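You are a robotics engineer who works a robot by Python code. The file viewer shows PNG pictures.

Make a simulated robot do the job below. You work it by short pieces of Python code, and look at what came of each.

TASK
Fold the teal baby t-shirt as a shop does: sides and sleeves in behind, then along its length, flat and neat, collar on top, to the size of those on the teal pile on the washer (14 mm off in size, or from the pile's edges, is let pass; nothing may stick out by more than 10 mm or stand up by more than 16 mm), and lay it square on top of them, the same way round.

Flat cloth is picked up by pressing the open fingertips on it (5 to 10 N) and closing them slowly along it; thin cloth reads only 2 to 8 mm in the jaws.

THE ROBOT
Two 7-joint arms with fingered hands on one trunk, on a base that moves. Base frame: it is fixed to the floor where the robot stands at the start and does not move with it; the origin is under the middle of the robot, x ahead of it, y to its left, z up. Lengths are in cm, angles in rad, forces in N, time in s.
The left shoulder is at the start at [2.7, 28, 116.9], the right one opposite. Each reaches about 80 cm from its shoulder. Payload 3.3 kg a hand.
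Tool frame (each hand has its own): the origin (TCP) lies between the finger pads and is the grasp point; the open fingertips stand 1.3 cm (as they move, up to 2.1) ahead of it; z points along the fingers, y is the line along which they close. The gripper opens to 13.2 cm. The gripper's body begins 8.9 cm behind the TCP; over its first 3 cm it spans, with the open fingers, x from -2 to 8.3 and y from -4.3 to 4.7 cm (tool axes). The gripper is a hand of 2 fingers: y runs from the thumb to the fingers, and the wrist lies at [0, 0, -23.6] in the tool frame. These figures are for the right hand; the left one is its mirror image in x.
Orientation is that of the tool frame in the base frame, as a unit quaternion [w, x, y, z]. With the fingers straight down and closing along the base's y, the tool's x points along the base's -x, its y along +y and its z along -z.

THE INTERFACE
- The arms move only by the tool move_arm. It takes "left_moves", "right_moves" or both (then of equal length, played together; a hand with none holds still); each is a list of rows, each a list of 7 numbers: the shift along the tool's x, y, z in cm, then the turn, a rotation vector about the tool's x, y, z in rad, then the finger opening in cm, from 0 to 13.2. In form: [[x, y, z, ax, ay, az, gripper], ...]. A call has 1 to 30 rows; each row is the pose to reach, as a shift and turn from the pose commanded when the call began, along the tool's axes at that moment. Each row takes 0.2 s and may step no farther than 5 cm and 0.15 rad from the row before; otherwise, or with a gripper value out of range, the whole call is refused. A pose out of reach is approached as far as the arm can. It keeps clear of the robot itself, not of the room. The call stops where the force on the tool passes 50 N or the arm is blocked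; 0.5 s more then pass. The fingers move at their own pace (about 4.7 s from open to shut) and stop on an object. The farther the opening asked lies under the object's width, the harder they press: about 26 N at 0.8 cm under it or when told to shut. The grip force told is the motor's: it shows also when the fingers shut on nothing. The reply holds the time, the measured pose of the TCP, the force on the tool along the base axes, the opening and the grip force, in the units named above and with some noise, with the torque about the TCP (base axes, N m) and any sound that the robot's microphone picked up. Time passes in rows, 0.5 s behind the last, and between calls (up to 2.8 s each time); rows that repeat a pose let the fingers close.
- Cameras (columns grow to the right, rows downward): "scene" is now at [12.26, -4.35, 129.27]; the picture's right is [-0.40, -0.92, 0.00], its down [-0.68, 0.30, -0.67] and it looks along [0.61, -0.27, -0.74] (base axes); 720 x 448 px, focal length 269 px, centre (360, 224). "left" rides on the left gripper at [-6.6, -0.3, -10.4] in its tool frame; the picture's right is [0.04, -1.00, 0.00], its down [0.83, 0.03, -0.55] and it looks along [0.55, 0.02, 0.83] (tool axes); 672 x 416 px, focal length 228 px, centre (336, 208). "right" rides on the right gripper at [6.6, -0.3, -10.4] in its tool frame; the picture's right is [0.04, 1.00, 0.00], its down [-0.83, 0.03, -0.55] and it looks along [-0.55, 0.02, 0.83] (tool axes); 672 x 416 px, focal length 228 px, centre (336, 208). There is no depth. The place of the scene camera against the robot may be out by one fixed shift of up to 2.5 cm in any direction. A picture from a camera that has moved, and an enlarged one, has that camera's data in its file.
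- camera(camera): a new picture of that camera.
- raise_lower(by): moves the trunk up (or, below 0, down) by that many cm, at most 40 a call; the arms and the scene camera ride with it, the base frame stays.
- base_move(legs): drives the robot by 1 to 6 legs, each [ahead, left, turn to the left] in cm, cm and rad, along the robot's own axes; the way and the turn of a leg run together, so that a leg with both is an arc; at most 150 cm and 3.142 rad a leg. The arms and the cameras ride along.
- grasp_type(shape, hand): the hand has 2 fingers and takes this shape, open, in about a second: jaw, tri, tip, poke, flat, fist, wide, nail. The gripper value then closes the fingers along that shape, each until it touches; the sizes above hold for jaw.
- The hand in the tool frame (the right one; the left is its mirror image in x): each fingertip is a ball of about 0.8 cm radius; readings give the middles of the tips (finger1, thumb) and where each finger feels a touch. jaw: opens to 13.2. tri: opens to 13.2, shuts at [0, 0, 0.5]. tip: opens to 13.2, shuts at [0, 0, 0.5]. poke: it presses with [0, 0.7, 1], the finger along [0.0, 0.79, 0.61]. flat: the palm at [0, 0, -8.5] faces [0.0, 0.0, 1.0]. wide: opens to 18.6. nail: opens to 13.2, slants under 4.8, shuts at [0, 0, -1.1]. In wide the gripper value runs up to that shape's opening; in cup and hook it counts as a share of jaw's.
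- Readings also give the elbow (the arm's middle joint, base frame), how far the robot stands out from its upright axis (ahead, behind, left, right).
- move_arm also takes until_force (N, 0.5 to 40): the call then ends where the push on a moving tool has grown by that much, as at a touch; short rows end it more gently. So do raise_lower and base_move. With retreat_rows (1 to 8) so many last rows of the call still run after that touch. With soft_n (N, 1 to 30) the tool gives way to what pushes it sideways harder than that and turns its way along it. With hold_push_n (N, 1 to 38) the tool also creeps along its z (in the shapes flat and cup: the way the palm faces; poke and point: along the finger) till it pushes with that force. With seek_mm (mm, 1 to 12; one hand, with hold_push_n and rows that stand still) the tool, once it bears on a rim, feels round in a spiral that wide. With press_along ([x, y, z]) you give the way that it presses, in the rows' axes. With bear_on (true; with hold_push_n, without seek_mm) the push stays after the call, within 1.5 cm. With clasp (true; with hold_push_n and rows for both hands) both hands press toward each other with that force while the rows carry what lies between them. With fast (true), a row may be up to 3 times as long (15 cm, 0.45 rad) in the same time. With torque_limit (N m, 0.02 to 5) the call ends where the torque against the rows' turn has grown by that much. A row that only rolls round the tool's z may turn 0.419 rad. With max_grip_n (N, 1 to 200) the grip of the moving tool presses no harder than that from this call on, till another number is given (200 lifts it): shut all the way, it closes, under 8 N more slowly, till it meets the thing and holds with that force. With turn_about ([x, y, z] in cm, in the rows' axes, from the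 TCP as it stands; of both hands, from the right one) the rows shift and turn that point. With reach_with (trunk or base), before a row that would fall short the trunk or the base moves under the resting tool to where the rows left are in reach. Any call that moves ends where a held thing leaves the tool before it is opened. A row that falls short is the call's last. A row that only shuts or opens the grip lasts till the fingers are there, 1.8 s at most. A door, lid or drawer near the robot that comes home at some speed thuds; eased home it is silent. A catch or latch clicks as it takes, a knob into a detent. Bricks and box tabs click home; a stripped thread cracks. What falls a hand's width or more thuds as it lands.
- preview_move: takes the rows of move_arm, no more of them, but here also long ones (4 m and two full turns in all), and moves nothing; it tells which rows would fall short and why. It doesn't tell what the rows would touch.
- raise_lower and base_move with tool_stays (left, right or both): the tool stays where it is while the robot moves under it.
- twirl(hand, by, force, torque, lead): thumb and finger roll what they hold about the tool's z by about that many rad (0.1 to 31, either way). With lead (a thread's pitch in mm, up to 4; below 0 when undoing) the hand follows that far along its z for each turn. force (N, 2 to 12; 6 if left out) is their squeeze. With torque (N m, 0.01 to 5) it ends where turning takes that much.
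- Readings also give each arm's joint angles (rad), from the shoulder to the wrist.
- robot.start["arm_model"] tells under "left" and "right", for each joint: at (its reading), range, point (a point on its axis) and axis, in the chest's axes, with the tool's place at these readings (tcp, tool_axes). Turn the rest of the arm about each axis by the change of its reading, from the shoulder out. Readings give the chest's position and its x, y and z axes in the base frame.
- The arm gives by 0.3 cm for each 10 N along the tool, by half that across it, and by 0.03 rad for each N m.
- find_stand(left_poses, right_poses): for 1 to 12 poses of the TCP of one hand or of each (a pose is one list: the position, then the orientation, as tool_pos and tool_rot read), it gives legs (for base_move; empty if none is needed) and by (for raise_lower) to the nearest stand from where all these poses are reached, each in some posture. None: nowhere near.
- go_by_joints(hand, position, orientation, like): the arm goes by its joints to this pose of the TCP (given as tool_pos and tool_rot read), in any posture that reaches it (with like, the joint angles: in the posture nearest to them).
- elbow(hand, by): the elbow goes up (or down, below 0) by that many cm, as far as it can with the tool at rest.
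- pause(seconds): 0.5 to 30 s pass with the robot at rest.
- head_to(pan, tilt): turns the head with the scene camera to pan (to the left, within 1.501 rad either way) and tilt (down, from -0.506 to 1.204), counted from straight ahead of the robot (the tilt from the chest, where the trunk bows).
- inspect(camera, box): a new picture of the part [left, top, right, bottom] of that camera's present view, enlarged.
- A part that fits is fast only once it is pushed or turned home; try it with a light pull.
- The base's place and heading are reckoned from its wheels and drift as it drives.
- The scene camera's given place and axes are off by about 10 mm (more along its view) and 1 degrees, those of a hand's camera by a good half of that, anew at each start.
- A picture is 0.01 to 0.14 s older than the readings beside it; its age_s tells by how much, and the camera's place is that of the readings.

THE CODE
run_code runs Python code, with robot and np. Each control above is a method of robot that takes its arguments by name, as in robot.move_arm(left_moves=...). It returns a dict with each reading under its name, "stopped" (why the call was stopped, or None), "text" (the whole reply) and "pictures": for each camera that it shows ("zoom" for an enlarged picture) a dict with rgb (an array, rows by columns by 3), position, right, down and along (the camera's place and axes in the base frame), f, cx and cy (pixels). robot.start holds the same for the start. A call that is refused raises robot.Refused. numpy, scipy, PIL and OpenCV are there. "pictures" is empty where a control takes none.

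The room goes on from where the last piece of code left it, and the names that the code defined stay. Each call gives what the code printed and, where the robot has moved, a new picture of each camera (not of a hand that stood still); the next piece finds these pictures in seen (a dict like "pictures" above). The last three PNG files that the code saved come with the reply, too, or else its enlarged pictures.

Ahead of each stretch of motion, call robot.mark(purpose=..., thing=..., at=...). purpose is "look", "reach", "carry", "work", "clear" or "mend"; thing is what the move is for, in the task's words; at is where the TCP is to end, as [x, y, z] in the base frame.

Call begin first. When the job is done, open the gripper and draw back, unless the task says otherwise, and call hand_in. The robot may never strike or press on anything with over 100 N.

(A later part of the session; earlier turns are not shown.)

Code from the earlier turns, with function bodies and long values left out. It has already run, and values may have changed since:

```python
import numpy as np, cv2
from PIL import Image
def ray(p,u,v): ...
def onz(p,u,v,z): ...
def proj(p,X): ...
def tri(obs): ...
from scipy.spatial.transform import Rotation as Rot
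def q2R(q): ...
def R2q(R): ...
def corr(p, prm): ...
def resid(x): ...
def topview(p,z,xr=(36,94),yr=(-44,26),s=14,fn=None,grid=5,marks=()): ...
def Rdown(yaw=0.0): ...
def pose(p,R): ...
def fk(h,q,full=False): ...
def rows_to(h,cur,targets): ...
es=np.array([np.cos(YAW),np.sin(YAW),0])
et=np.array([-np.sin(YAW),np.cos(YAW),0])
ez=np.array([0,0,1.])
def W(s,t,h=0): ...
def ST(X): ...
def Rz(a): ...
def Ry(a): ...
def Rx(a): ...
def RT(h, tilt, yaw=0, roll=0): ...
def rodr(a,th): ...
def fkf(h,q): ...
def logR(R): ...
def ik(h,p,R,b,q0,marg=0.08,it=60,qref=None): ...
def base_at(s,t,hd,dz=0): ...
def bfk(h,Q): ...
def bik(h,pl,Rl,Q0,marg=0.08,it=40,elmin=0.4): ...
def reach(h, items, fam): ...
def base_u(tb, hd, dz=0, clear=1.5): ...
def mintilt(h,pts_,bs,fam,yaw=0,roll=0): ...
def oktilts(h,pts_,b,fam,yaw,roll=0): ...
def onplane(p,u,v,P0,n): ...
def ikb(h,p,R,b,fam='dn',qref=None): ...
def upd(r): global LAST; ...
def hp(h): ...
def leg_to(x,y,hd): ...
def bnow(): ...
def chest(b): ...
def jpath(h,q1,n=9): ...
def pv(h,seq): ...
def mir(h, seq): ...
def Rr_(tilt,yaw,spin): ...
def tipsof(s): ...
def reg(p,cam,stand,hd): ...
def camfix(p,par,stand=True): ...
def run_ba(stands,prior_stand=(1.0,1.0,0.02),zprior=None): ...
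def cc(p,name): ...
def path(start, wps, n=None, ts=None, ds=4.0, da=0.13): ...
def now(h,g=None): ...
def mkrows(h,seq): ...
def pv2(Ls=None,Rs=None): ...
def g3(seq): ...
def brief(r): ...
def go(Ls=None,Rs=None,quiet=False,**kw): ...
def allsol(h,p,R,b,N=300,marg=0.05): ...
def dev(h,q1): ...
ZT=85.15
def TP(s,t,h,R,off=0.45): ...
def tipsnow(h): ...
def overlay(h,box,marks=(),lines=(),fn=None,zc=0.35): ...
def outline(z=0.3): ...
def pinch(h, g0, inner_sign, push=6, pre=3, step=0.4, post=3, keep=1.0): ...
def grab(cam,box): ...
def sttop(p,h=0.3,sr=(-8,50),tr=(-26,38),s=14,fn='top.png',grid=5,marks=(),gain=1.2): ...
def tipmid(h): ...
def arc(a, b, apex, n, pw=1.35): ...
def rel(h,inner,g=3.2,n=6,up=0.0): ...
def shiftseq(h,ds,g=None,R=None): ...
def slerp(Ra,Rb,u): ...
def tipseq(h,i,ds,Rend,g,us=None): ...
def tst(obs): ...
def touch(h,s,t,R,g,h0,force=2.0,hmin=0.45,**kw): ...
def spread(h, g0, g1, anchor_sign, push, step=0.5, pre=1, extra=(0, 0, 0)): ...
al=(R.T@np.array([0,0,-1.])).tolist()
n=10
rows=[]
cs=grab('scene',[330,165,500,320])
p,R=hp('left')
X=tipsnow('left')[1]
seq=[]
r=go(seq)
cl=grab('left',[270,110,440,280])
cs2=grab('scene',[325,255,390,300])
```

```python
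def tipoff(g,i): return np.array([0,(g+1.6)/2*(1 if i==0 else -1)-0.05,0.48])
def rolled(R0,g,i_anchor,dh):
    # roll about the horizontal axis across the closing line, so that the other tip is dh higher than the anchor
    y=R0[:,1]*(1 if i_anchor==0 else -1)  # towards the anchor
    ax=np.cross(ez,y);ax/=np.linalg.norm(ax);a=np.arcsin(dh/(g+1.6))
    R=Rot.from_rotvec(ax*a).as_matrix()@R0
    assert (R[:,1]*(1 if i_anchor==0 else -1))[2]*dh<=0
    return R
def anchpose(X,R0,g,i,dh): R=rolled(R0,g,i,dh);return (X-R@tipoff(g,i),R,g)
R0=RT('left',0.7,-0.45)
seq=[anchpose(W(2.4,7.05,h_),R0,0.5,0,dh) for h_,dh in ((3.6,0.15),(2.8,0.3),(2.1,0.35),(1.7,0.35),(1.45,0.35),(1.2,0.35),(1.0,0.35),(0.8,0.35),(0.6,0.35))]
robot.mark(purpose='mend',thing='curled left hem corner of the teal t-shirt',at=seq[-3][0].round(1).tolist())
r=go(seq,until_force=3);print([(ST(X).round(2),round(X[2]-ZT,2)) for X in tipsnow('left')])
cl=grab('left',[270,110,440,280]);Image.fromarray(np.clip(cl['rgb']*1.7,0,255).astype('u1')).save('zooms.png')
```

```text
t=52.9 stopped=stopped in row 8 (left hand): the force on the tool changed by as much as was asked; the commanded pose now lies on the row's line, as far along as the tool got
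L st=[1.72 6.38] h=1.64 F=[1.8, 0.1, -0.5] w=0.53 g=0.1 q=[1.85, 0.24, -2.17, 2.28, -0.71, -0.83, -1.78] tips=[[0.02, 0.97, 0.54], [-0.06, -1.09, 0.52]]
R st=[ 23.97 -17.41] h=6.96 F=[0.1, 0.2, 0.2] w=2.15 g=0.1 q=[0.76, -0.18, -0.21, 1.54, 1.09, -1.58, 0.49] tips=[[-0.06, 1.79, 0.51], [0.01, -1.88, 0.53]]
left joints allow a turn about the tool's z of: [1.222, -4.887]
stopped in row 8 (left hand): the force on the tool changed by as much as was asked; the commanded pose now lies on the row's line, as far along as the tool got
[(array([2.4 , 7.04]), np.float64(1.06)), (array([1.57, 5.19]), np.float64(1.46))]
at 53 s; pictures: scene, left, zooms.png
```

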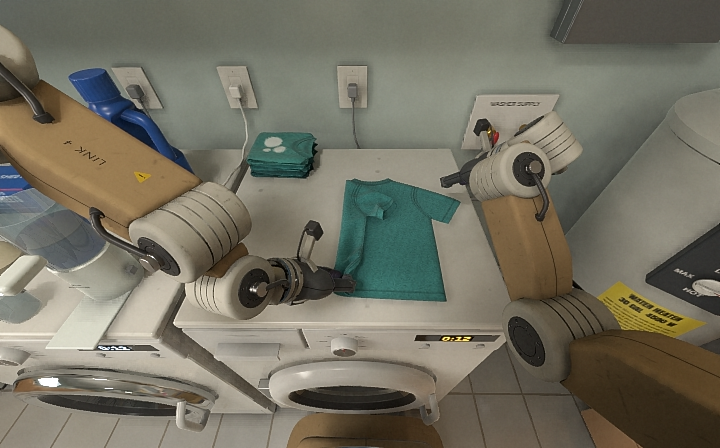

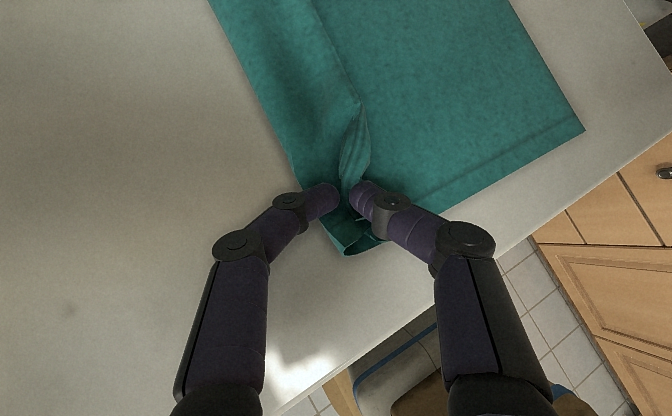

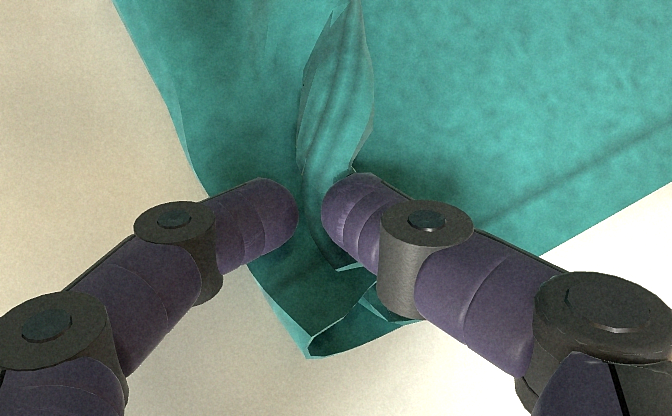

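```python
def spread2(h,R0,i,g0,g1,dh,push,step=0.45,pre=2,X=None):
    X=tipsnow(h)[i] if X is None else X;p,R=hp(h);al=(R.T@np.array([0,0,-1.])).tolist()
    gs=[g0]*pre+list(np.linspace(g0,g1,int(round((g1-g0)/step))+1)[1:])
    dhs=np.interp(gs,[g0,g1],dh if np.ndim(dh) else [dh,dh])
    seq=[anchpose(X,R0,g,i,d) for g,d in zip(gs,dhs)]
    r=go(seq if h=='left' else None,seq if h=='right' else None,hold_push_n=push,press_along=al)
    print([(ST(X).round(2),round(X[2]-ZT,2)) for X in tipsnow(h)]);return r
robot.mark(purpose='mend',thing='curled left hem corner of the teal t-shirt',at=W(1.3,5,1.5).round(1).tolist())
r=spread2('left',R0,0,0.5,3.0,0.35,4)
cl=grab('left',[250,110,460,280]);Image.fromarray(np.clip(cl['rgb']*1.7,0,255).astype('u1')).save('zooms.png')
```

```text
t=54.9 stopped=None
L st=[1.22 5.16] h=1.55 F=[1.2, -1.2, 4.4] w=3.42 g=0.0 q=[1.88, 0.05, -2.16, 2.26, -0.9, -0.83, -1.53] tips=[[0.03, 2.65, 0.57], [-0.09, -2.28, 0.39]]
R st=[ 23.95 -17.47] h=6.96 F=[0.3, 0.3, 0.2] w=2.15 g=0.0 q=[0.76, -0.18, -0.21, 1.53, 1.09, -1.58, 0.48] tips=[[-0.06, 1.79, 0.51], [0.01, -1.88, 0.53]]
left joints allow a turn about the tool's z of: [1.571, -4.712]
[(array([2.67, 7.36]), np.float64(0.89)), (array([0.51, 2.96]), np.float64(1.49))]
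at 55 s; pictures: scene, left, zooms.png
```

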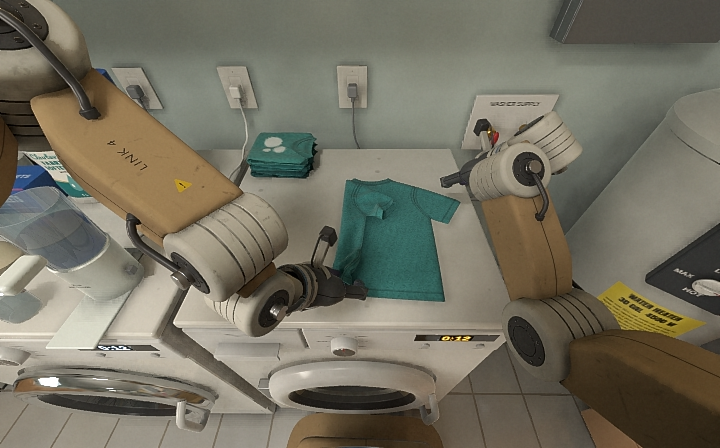

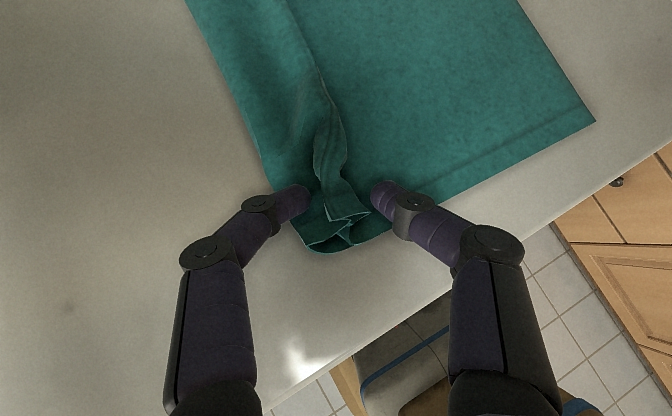

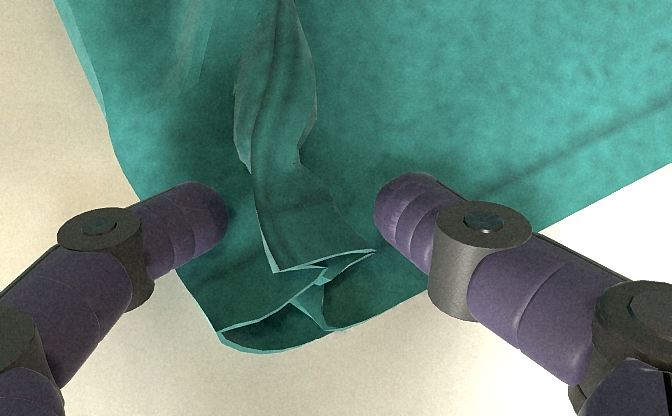

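```python
sttop(cl,h=1.2,sr=(-3,9),tr=(0,11),s=60,grid=1,gain=1.8,marks=[ST(X) for X in tipsnow('left')]);
print(r['text'])
```

```text
clock: 54.9
left_tool_pos: [46.11, -11.84, 86.7]
left_tool_rot: [0.331, 0.158, 0.925, -0.098]
left_ft_force: [1.2, -1.2, 4.4]
left_wrist_torque: [0.04, 0.04, -0.08]
left_width: 3.42
left_gripper_force: 0.0
left_shape: jaw
left_fingertips: [[0.03, 2.65, 0.57], [-0.09, -2.28, 0.39]]
left_joint angles: [1.885, 0.051, -2.159, 2.26, -0.901, -0.826, -1.527]
left_elbow: [37.9, 10.3, 123.7]
right_tool_pos: [70.68, -32.46, 92.11]
right_tool_rot: [-0.066, 0.922, 0.179, 0.336]
right_ft_force: [0.3, 0.3, 0.2]
right_wrist_torque: [-0.02, 0.04, 0.01]
right_width: 2.15
right_gripper_force: 0.0
right_shape: jaw
right_fingertips: [[-0.06, 1.79, 0.51], [0.01, -1.88, 0.53]]
right_joint angles: [0.757, -0.178, -0.209, 1.534, 1.091, -1.58, 0.485]
right_elbow: [35.9, -39.7, 97.6]
left joints allow a turn about the tool's z of: [1.571, -4.712]
trunk travel left (down, up): [-45.2, 30.9]
robot x, y, heading: [9.9, -20.41, 0.109]
stands out: [61.0, 30.0, 35.0, 34.0]
chest position: [11.0, -20.04, 117.05]
chest axes: [[0.9934, 0.1089, -0.036], [-0.109, 0.994, 0.0003], [0.0358, 0.0036, 0.9994]]
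head pan, tilt: [0.051, 0.799]
at 55 s; pictures: top.png
```

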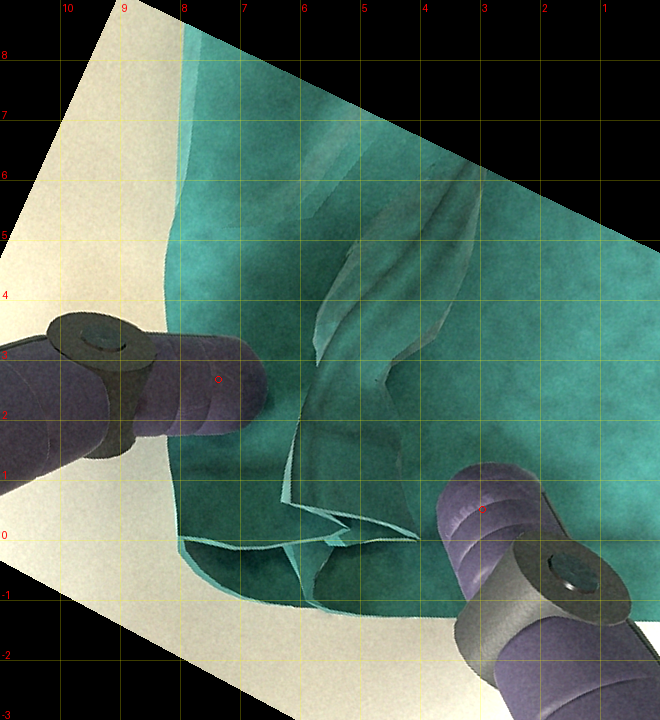

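```python
R0=RT('left',0.7,-0.55)
X0=tipsnow('left')[0];a0=np.r_[ST(X0),X0[2]-ZT]
seq=[anchpose(W(*a),R0,g,0,dh) for a,g,dh in (((a0[0],a0[1],1.6),3.0,0.35),((2.5,7.3,2.4),2.4,0.3),((2.3,7.3,2.7),1.8,0.25),((2.1,7.3,2.7),1.2,0.2),((2.1,7.3,2.5),0.5,0.15),((2.1,7.3,2.1),0.5,0.15),((2.1,7.3,1.7),0.5,0.15),((2.1,7.3,1.45),0.5,0.15),((2.1,7.3,1.2),0.5,0.15),((2.1,7.3,1.0),0.5,0.15),((2.1,7.3,0.8),0.5,0.15),((2.1,7.3,0.6),0.5,0.15))]
robot.mark(purpose='mend',thing='curled left hem corner of the teal t-shirt',at=seq[-3][0].round(1).tolist())
r=go(seq[:7],quiet=True);r=go(seq[7:],until_force=4);print([(ST(X).round(2),round(X[2]-ZT,2)) for X in tipsnow('left')])
cl=grab('left',[270,110,440,280]);Image.fromarray(np.clip(cl['rgb']*1.7,0,255).astype('u1')).save('zooms.png')
```

```text
t=58.9 stopped=stopped in row 5 (left hand): the force on the tool changed by as much as was asked; the commanded pose now lies on the row's line, as far along as the tool got
L st=[1.3  6.53] h=1.61 F=[1.3, 0.0, 1.7] w=0.00 g=0.9 q=[1.85, 0.24, -2.16, 2.29, -0.73, -0.82, -1.89] tips=[[0.02, 0.67, 0.56], [-0.05, -0.76, 0.43]]
R st=[ 23.96 -17.41] h=6.97 F=[-0.1, 0.1, 0.1] w=2.15 g=0.1 q=[0.76, -0.18, -0.21, 1.54, 1.09, -1.58, 0.49] tips=[[-0.06, 1.79, 0.51], [0.01, -1.88, 0.53]]
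left joints allow a turn about the tool's z of: [1.222, -4.887]
stopped in row 5 (left hand): the force on the tool changed by as much as was asked; the commanded pose now lies on the row's line, as far along as the tool got
[(array([1.93, 6.89]), np.float64(1.12)), (array([1.16, 5.7 ]), np.float64(1.37))]
at 59 s; pictures: scene, left, zooms.png
```

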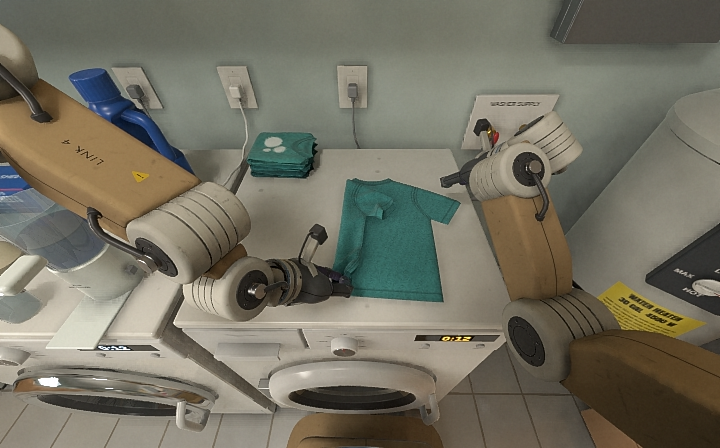

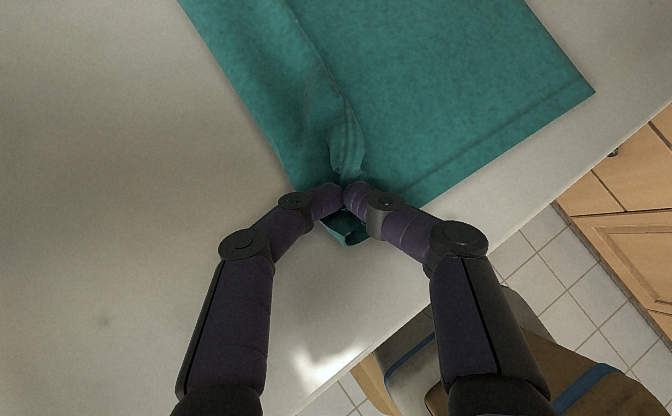

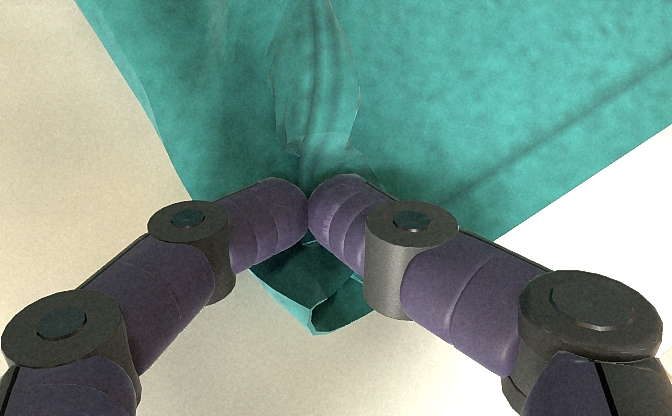

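```python
X=tipsnow('left')[0]+hp('left')[1][:,1]*0.3
robot.mark(purpose='mend',thing='curled left hem corner of the teal t-shirt',at=W(0.7,5,1.4).round(1).tolist())
r=spread2('left',R0,0,0.5,3.2,[0.12,0.0],7,pre=2,X=X)
cl=grab('left',[250,110,460,280]);Image.fromarray(np.clip(cl['rgb']*1.7,0,255).astype('u1')).save('zooms.png')
```

```text
t=61.0 stopped=None
L st=[0.73 5.37] h=1.26 F=[2.7, 0.6, 4.0] w=3.19 g=15.0 q=[1.88, 0.03, -2.16, 2.27, -0.93, -0.84, -1.61] tips=[[-0.02, 2.32, 0.38], [0.01, -2.05, 0.33]]
R st=[ 23.95 -17.46] h=6.96 F=[0.0, 0.3, 0.2] w=2.15 g=0.0 q=[0.76, -0.18, -0.21, 1.53, 1.09, -1.58, 0.48] tips=[[-0.06, 1.79, 0.51], [0.01, -1.88, 0.53]]
left joints allow a turn about the tool's z of: [1.396, -4.712]
[(array([2.16, 7.22]), np.float64(1.01)), (array([-0.16,  3.52]), np.float64(0.98))]
at 61 s; pictures: scene, left, zooms.png
```

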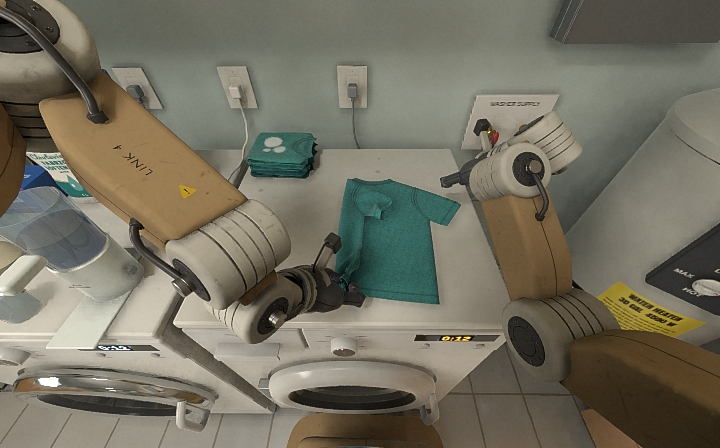

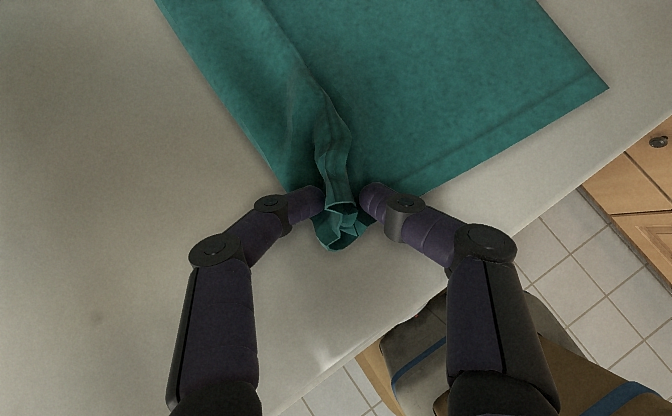

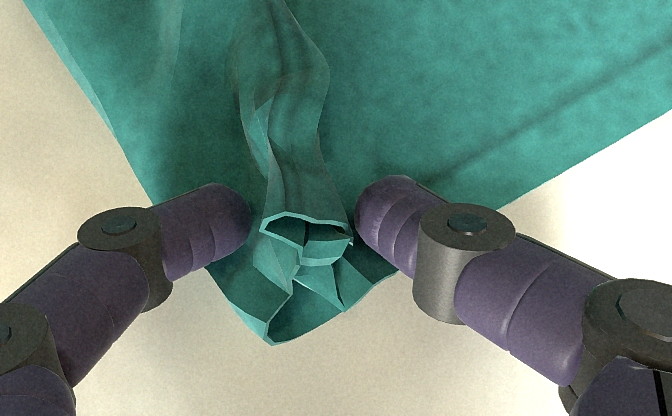

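```python
print(r['text'])
cl=grab('left',[290,140,400,260]);cs2=grab('scene',[325,255,390,305])
Image.fromarray(np.hstack([np.clip(cl['rgb']*1.7,0,255).astype('u1'),np.clip(cs2['rgb'][:416]*1.7,0,255).astype('u1')])).save('zooms.png')
cs=grab('scene',[320,165,490,320]);sttop(cs,h=0.4,sr=(-8,40),tr=(-26,15),s=20,grid=2,marks=[ST(X) for X in tipsnow('left')]);
```

```text
clock: 61.0
left_tool_pos: [45.6, -11.67, 86.41]
left_tool_rot: [0.335, 0.218, 0.914, -0.073]
left_ft_force: [2.7, 0.6, 4.0]
left_wrist_torque: [-0.01, 0.12, -0.11]
left_width: 3.19
left_gripper_force: 15.0
left_shape: jaw
left_fingertips: [[-0.02, 2.32, 0.38], [0.01, -2.05, 0.33]]
left_joint angles: [1.881, 0.028, -2.164, 2.272, -0.932, -0.836, -1.609]
left_elbow: [38.0, 9.6, 123.6]
right_tool_pos: [70.68, -32.45, 92.11]
right_tool_rot: [-0.066, 0.922, 0.179, 0.336]
right_ft_force: [0.0, 0.3, 0.2]
right_wrist_torque: [-0.02, 0.01, 0.0]
right_width: 2.15
right_gripper_force: 0.0
right_shape: jaw
right_fingertips: [[-0.06, 1.79, 0.51], [0.01, -1.88, 0.53]]
right_joint angles: [0.757, -0.178, -0.209, 1.534, 1.091, -1.58, 0.485]
right_elbow: [35.9, -39.7, 97.5]
left joints allow a turn about the tool's z of: [1.396, -4.712]
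trunk travel left (down, up): [-45.2, 30.9]
robot x, y, heading: [9.9, -20.41, 0.109]
stands out: [61.0, 30.0, 34.0, 34.0]
chest position: [11.0, -20.04, 117.06]
chest axes: [[0.9934, 0.1089, -0.036], [-0.109, 0.994, 0.0003], [0.0358, 0.0037, 0.9994]]
head pan, tilt: [0.051, 0.799]
at 61 s; pictures: zooms.png, top.png
```

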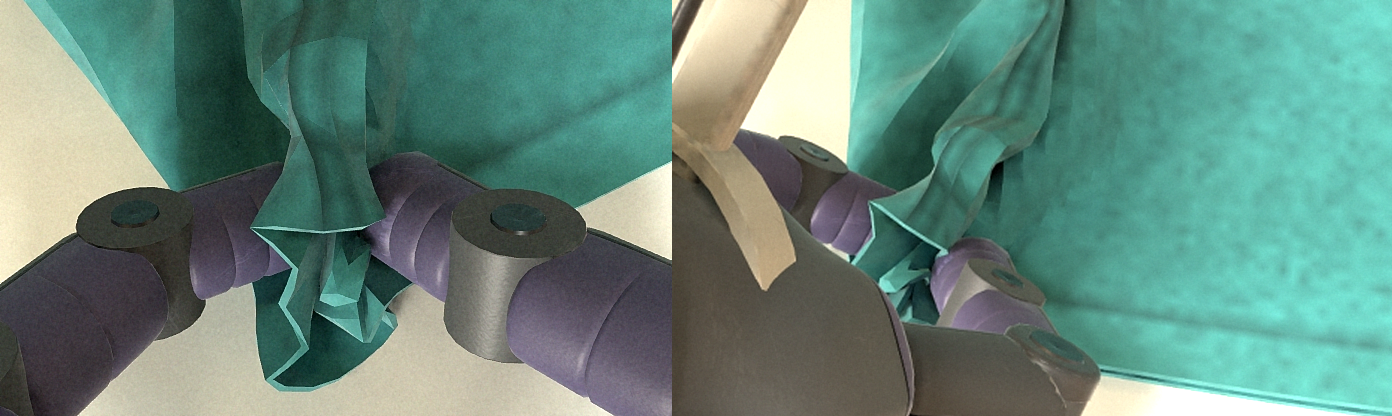

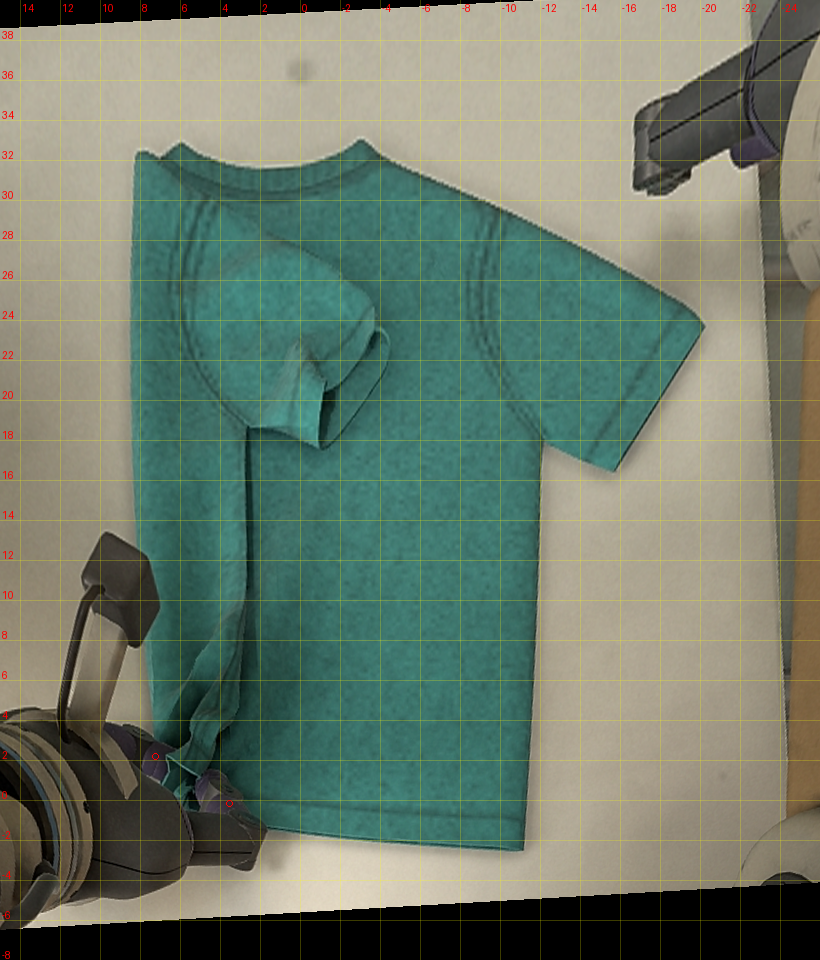

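```python
r=robot.camera(camera='left');print(r['text'])
```

```text
taken
at 61 s; pictures: none, as the robot has not moved
```

```python
p,R=hp('left');y=R[:,1]
seq=[(p-y*0.1*min(k,5)+ez*u,R,5.5) for k,u in enumerate((0,0,0,0,0,0.2,0.8,1.8,3.0,4.0),1)]
robot.mark(purpose='mend',thing='bunched left hem corner of the teal t-shirt',at=seq[-1][0].round(1).tolist())
r=go(seq)
cl=grab('left',[250,120,440,280]);cs2=grab('scene',[325,255,390,305])
Image.fromarray(np.hstack([np.clip(cl['rgb']*1.7,0,255).astype('u1'),np.clip(cs2['rgb'][:416]*1.7,0,255).astype('u1')])).save('zooms.png')
cs=grab('scene',[320,165,490,320]);sttop(cs,h=0.4,sr=(-8,40),tr=(-26,15),s=20,grid=2,marks=[ST(X) for X in tipsnow('left')]);
```

```text
t=64.3 stopped=None
L st=[0.37 4.88] h=5.06 F=[1.6, -0.3, -1.4] w=1.61 g=0.7 q=[2.01, 0.02, -2.08, 2.34, -1.0, -0.72, -1.49] tips=[[0.01, 1.5, 0.45], [0.0, -1.56, 0.32]]
R st=[ 23.95 -17.46] h=6.97 F=[-0.1, 0.3, 0.2] w=2.15 g=0.1 q=[0.76, -0.18, -0.21, 1.54, 1.09, -1.58, 0.49] tips=[[-0.06, 1.79, 0.51], [0.01, -1.88, 0.53]]
left joints allow a turn about the tool's z of: [1.396, -4.538]
at 64 s; pictures: scene, left, zooms.png, top.png
```

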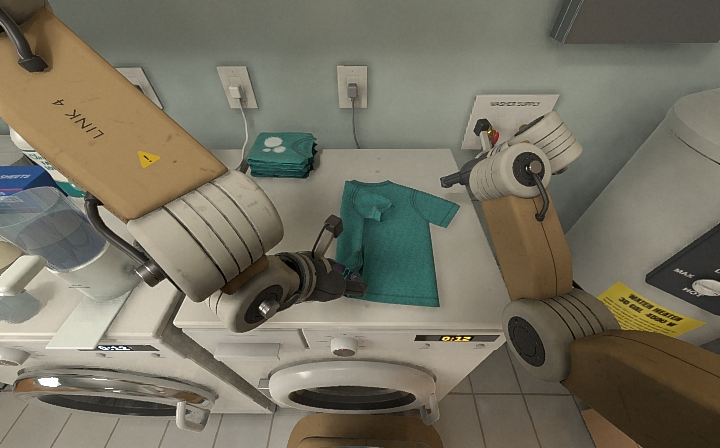

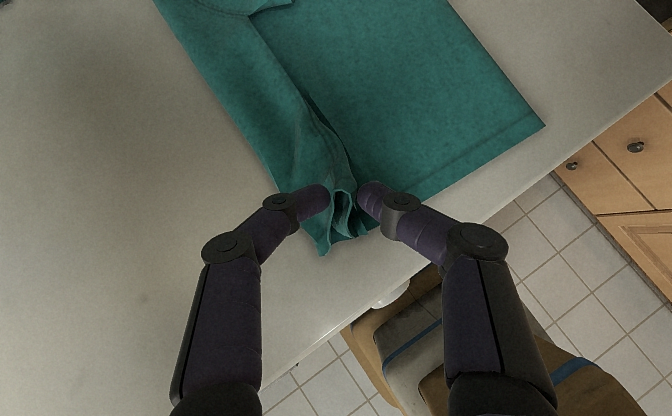

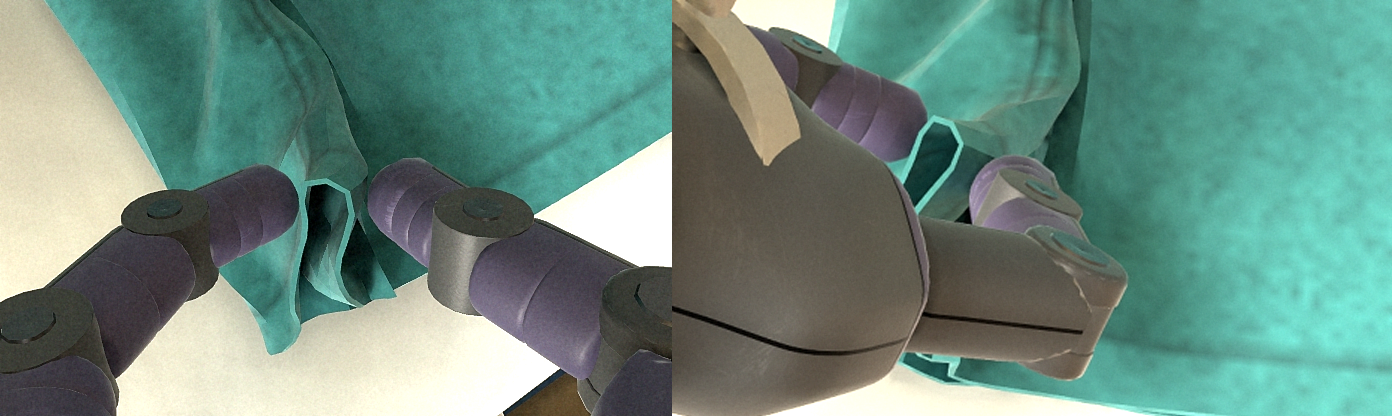

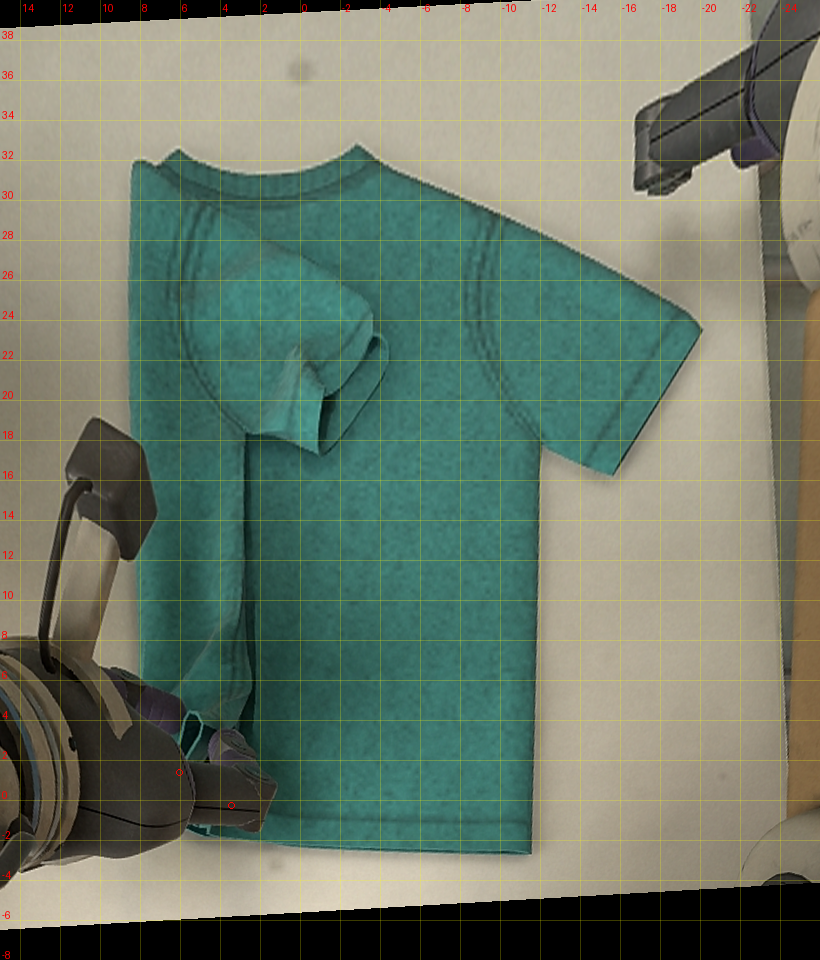

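```python
r=upd(robot.pause(seconds=0.5));brief(r)
cl=grab('left',[250,120,440,280]);cs2=grab('scene',[325,255,390,305])
Image.fromarray(np.hstack([np.clip(cl['rgb']*1.7,0,255).astype('u1'),np.clip(cs2['rgb'][:416]*1.7,0,255).astype('u1')])).save('zooms.png')
```

```text
t=64.9 stopped=None
L st=[0.39 4.89] h=5.03 F=[1.7, -0.2, -1.4] w=1.61 g=0.2 q=[2.01, 0.02, -2.08, 2.34, -1.0, -0.72, -1.49] tips=[[0.01, 1.5, 0.45], [0.0, -1.56, 0.32]]
R st=[ 23.97 -17.44] h=6.97 F=[-0.1, 0.3, 0.1] w=2.15 g=0.0 q=[0.76, -0.18, -0.21, 1.54, 1.09, -1.58, 0.49] tips=[[-0.06, 1.79, 0.51], [0.01, -1.88, 0.53]]
left_mean force: [1.7, -0.2, -1.43]
right_mean force: [-0.1, 0.33, 0.16]
at 65 s; pictures: scene, zooms.png
```

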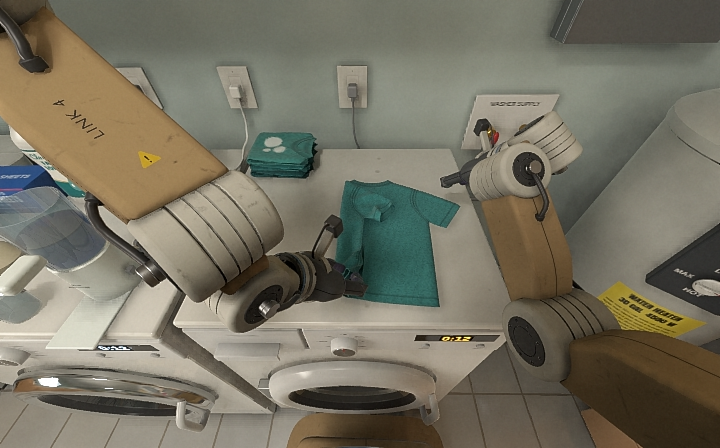

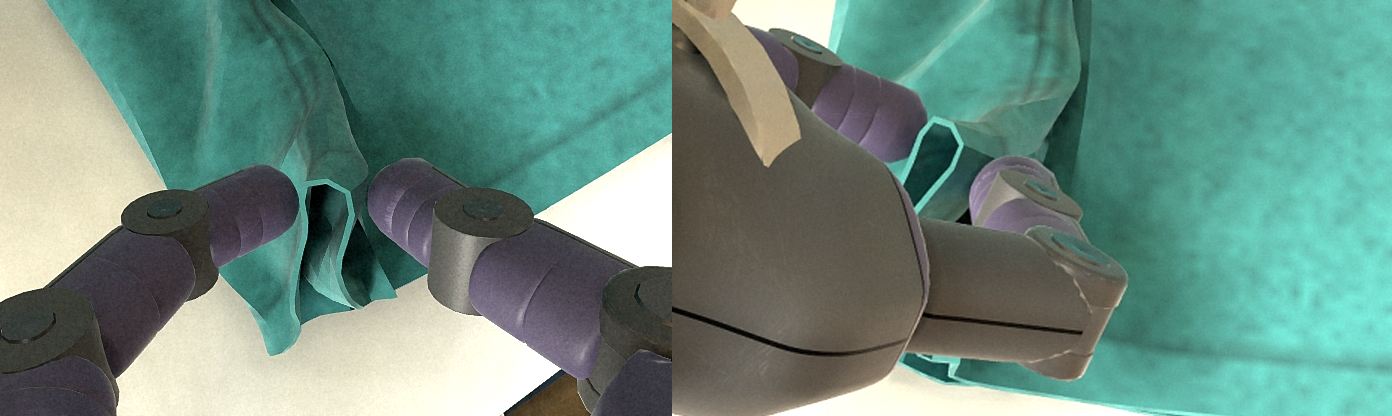

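```python
print('loop top L',tst([(cl,306,183),(cs2,254,122)]));print('loop top R',tst([(cl,352,195),(cs2,290,140)]))
print([(ST(X).round(2),round(X[2]-ZT,2)) for X in tipsnow('left')])
cr=grab('right',[0,200,220,416])
cl2=grab('left',[295,165,395,265]);cs3=grab('scene',[332,265,377,303])
Image.fromarray(np.hstack([np.clip(cl2['rgb']*2,0,255).astype('u1'),np.clip(cs3['rgb'][:416]*1.8,0,255).astype('u1')])).save('zooms.png')
sttop(cl,h=0.5,sr=(-5,9),tr=(-2,11),s=50,grid=1,gain=1.8,marks=[ST(X) for X in tipsnow('left')]);
```

```text
loop top L (array([1.14, 5.1 , 5.28]), array([0.07, 0.07]))
loop top R (array([0.39, 4.41, 5.79]), array([0.03, 0.03]))
[(array([1.41, 6.03]), np.float64(4.69)), (array([-0.25,  3.45]), np.float64(4.77))]
at 65 s; pictures: zooms.png, top.png
```

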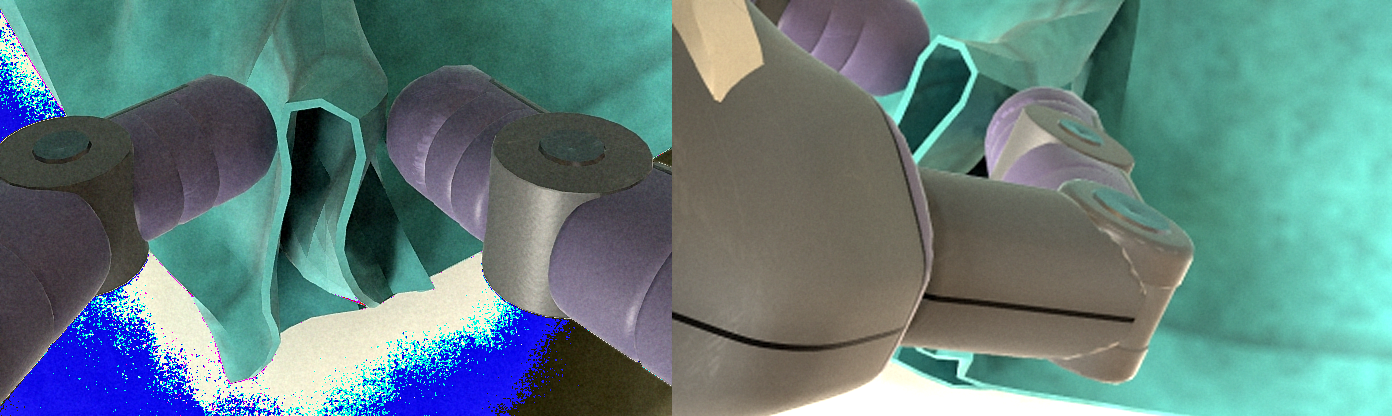

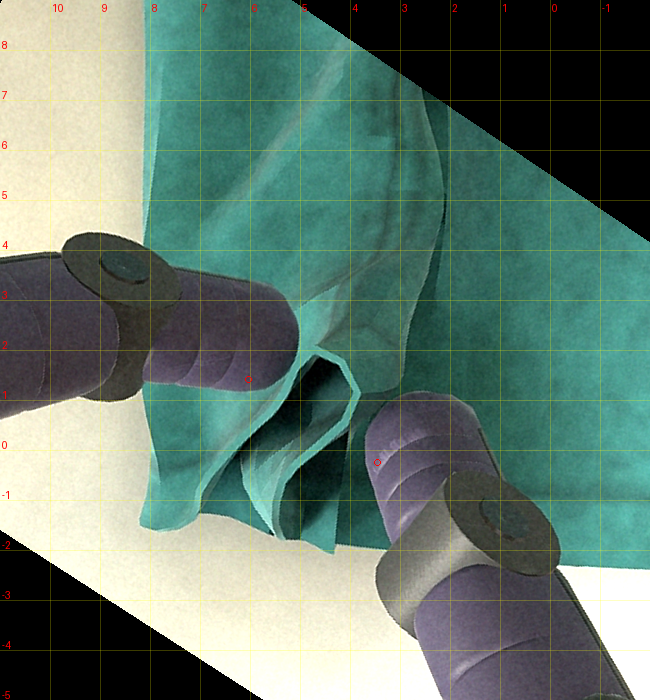

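```python
p,R=hp('left')
seq=[(TP(0.95,4.6,4.5,R),R,1.6),(TP(1.3,4.5,4.3,R),R,1.0),(TP(1.3,4.5,4.3,R),R,0),(TP(1.3,4.5,4.3,R),R,0),(TP(1.3,4.5,4.3,R),R,0)]
robot.mark(purpose='mend',thing='standing left hem corner of the teal t-shirt',at=seq[-1][0].round(1).tolist())
r=go(seq)
def show2(a,b,fn='zooms.png',ga=1.7,gb=1.6):
    f=lambda c,g:np.clip(c['rgb'][:416].astype('f4')*g,0,255).astype('u1')
    Image.fromarray(np.hstack([f(a,ga),f(b,gb)])).save(fn)
cl=grab('left',[250,120,440,280]);cs2=grab('scene',[325,255,390,305]);show2(cl,cs2)
```

```text
t=66.4 stopped=None
L st=[1.05 4.68] h=4.68 F=[1.9, 0.1, -1.8] w=0.91 g=26.3 q=[1.99, 0.04, -2.08, 2.3, -0.98, -0.72, -1.54] tips=[[-0.02, 0.66, 0.28], [0.01, -1.04, 0.25]]
R st=[ 23.96 -17.45] h=6.96 F=[-0.1, 0.3, 0.2] w=2.15 g=0.1 q=[0.76, -0.18, -0.21, 1.54, 1.09, -1.58, 0.49] tips=[[-0.06, 1.79, 0.51], [0.01, -1.88, 0.53]]
left_mean force: [1.98, 0.09, -1.73]
right_mean force: [-0.08, 0.37, 0.17]
left joints allow a turn about the tool's z of: [1.396, -4.538]
at 66 s; pictures: scene, left, zooms.png
```

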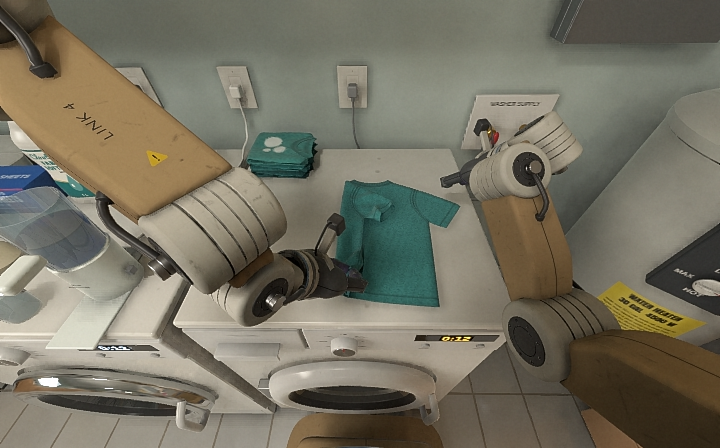

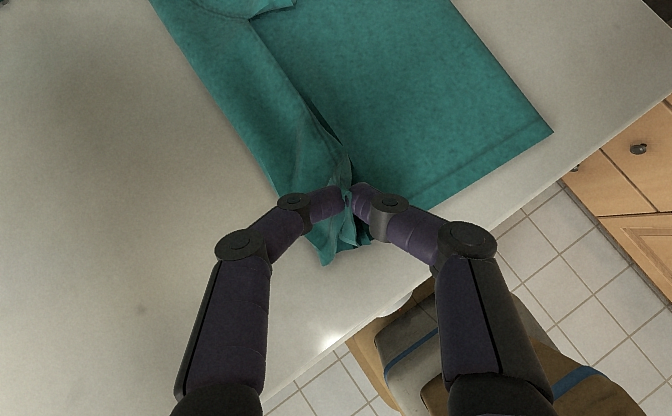

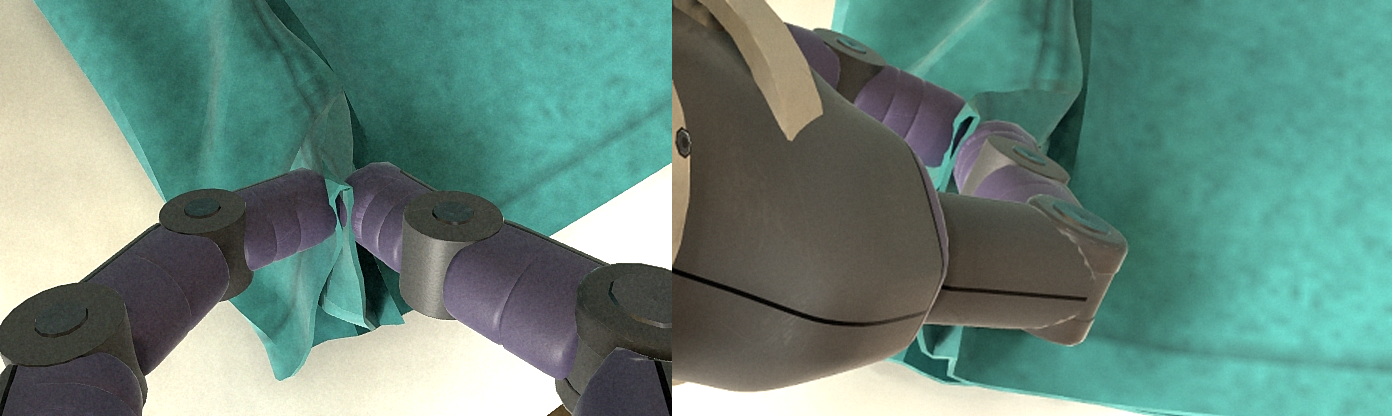

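```python
R1=RT('left',0.7,-0.4)
seq=path(now('left',0),[(TP(0.8,5.3,8.3,R1,0.3),R1,0)],n=5)
print(pv2(seq))
robot.mark(purpose='mend',thing='left hem corner of the teal t-shirt',at=seq[-1][0].round(1).tolist())
r=go(seq)
cl=grab('left',[230,100,460,300]);cs2=grab('scene',[320,245,395,310]);show2(cl,cs2)
```

```text
every row is in reach
t=67.8 stopped=None
L st=[0.63 5.38] h=8.51 F=[1.9, 0.2, -1.6] w=0.91 g=25.5 q=[2.15, -0.06, -2.0, 2.37, -1.14, -0.57, -1.16] tips=[[-0.02, 0.66, 0.28], [0.01, -1.04, 0.25]]
R st=[ 23.95 -17.47] h=6.96 F=[0.1, 0.2, 0.2] w=2.15 g=0.0 q=[0.76, -0.18, -0.21, 1.54, 1.09, -1.58, 0.49] tips=[[-0.06, 1.79, 0.51], [0.01, -1.88, 0.53]]
left joints allow a turn about the tool's z of: [1.745, -4.189]
at 68 s; pictures: scene, left, zooms.png
```

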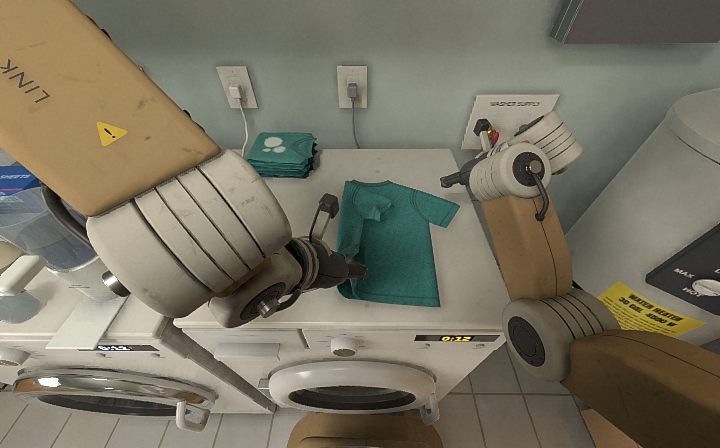

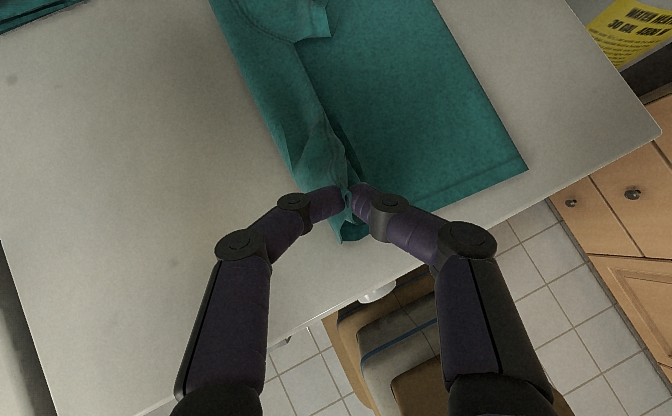

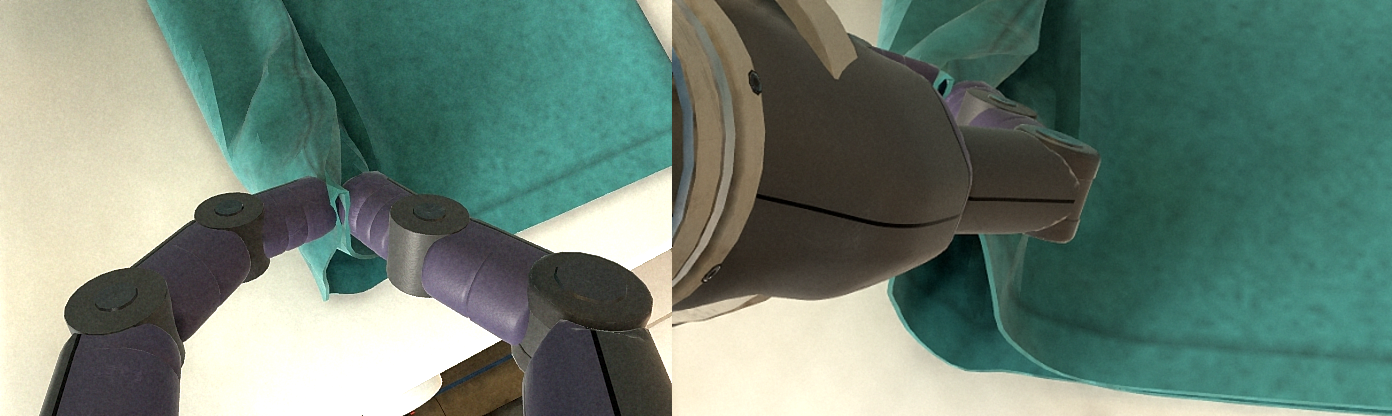

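```python
R2=RT('left',0.7,-0.4,0.3)
wp=[(TP(0.3,7.6,6.5,R1,0.3),R1,0),(TP(-0.2,7.0,5.1,R1,0.3),slerp(R1,R2,0.3),0),(TP(-0.7,5.3,3.3,R2,0.3),slerp(R1,R2,0.7),0),(TP(-0.9,4.2,1.9,R2,0.3),R2,0)]
seq=path(now('left',0),wp,n=11,ts=[3,5,8,11])
txt=pv2(seq);print(txt)
if txt.startswith('every'):
    robot.mark(purpose='mend',thing='left hem corner of the teal t-shirt',at=seq[-1][0].round(1).tolist())
    r=go(seq)
    cl=grab('left',[230,100,460,300]);cs2=grab('scene',[320,245,395,310]);show2(cl,cs2)
    sttop(cl,h=0.8,sr=(-5,12),tr=(-2,12),s=45,grid=1,gain=1.8,marks=[ST(X) for X in tipsnow('left')]);
```

```text
left hand would fall short: row 9, 10, 11 (row 9: the arm would meet the robot's body; short by 0.7 cm and 0.035 rad; the last pose is in reach with the trunk moved by 5.0 cm; with reach_with the robot looks for a place from which the rows are in reach)
at 68 s; pictures: scene
```

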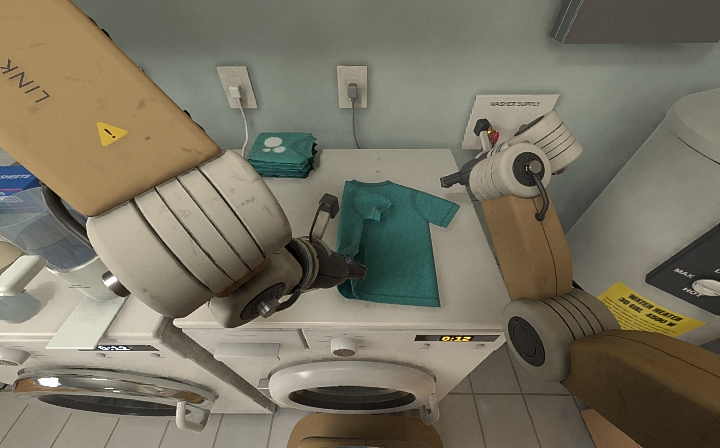

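```python
for R2 in (RT('left',0.7,-0.5,0.2),RT('left',0.7,-0.55,0.15),RT('left',0.7,-0.5,0.05),RT('left',0.7,-0.5,0.0)):
    wp=[(TP(0.3,7.6,6.5,R1,0.3),R1,0),(TP(-0.2,7.0,5.1,R1,0.3),slerp(R1,R2,0.3),0),(TP(-0.7,5.3,3.3,R2,0.3),slerp(R1,R2,0.7),0),(TP(-0.9,4.2,1.9,R2,0.3),R2,0)]
    seq=path(now('left',0),wp,n=11,ts=[3,5,8,11])
    txt=pv2(seq+[(seq[-1][0]-et*2,R2,3)]);print(txt[:120])
    if txt.startswith('every'):
        robot.mark(purpose='mend',thing='left hem corner of the teal t-shirt',at=seq[-1][0].round(1).tolist())
        r=go(seq)
        cl=grab('left',[230,100,460,300]);cs2=grab('scene',[320,245,395,310]);show2(cl,cs2)
        sttop(cl,h=0.8,sr=(-5,12),tr=(-2,12),s=45,grid=1,gain=1.8,marks=[ST(X) for X in tipsnow('left')]);break
```

```text
every row is in reach
t=71.5 stopped=None
L st=[-1.04  4.32] h=2.11 F=[1.3, 0.5, -1.4] w=0.87 g=25.8 q=[1.97, -0.26, -2.06, 2.22, -1.24, -0.57, -1.24] tips=[[-0.02, 0.66, 0.28], [0.01, -1.04, 0.25]]
R st=[ 23.96 -17.49] h=6.95 F=[0.1, 0.4, 0.1] w=2.15 g=0.1 q=[0.76, -0.18, -0.21, 1.54, 1.09, -1.58, 0.48] tips=[[-0.06, 1.79, 0.51], [0.01, -1.88, 0.53]]
left joints allow a turn about the tool's z of: [0.0, -4.189]
at 72 s; pictures: scene, left, zooms.png, top.png
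```

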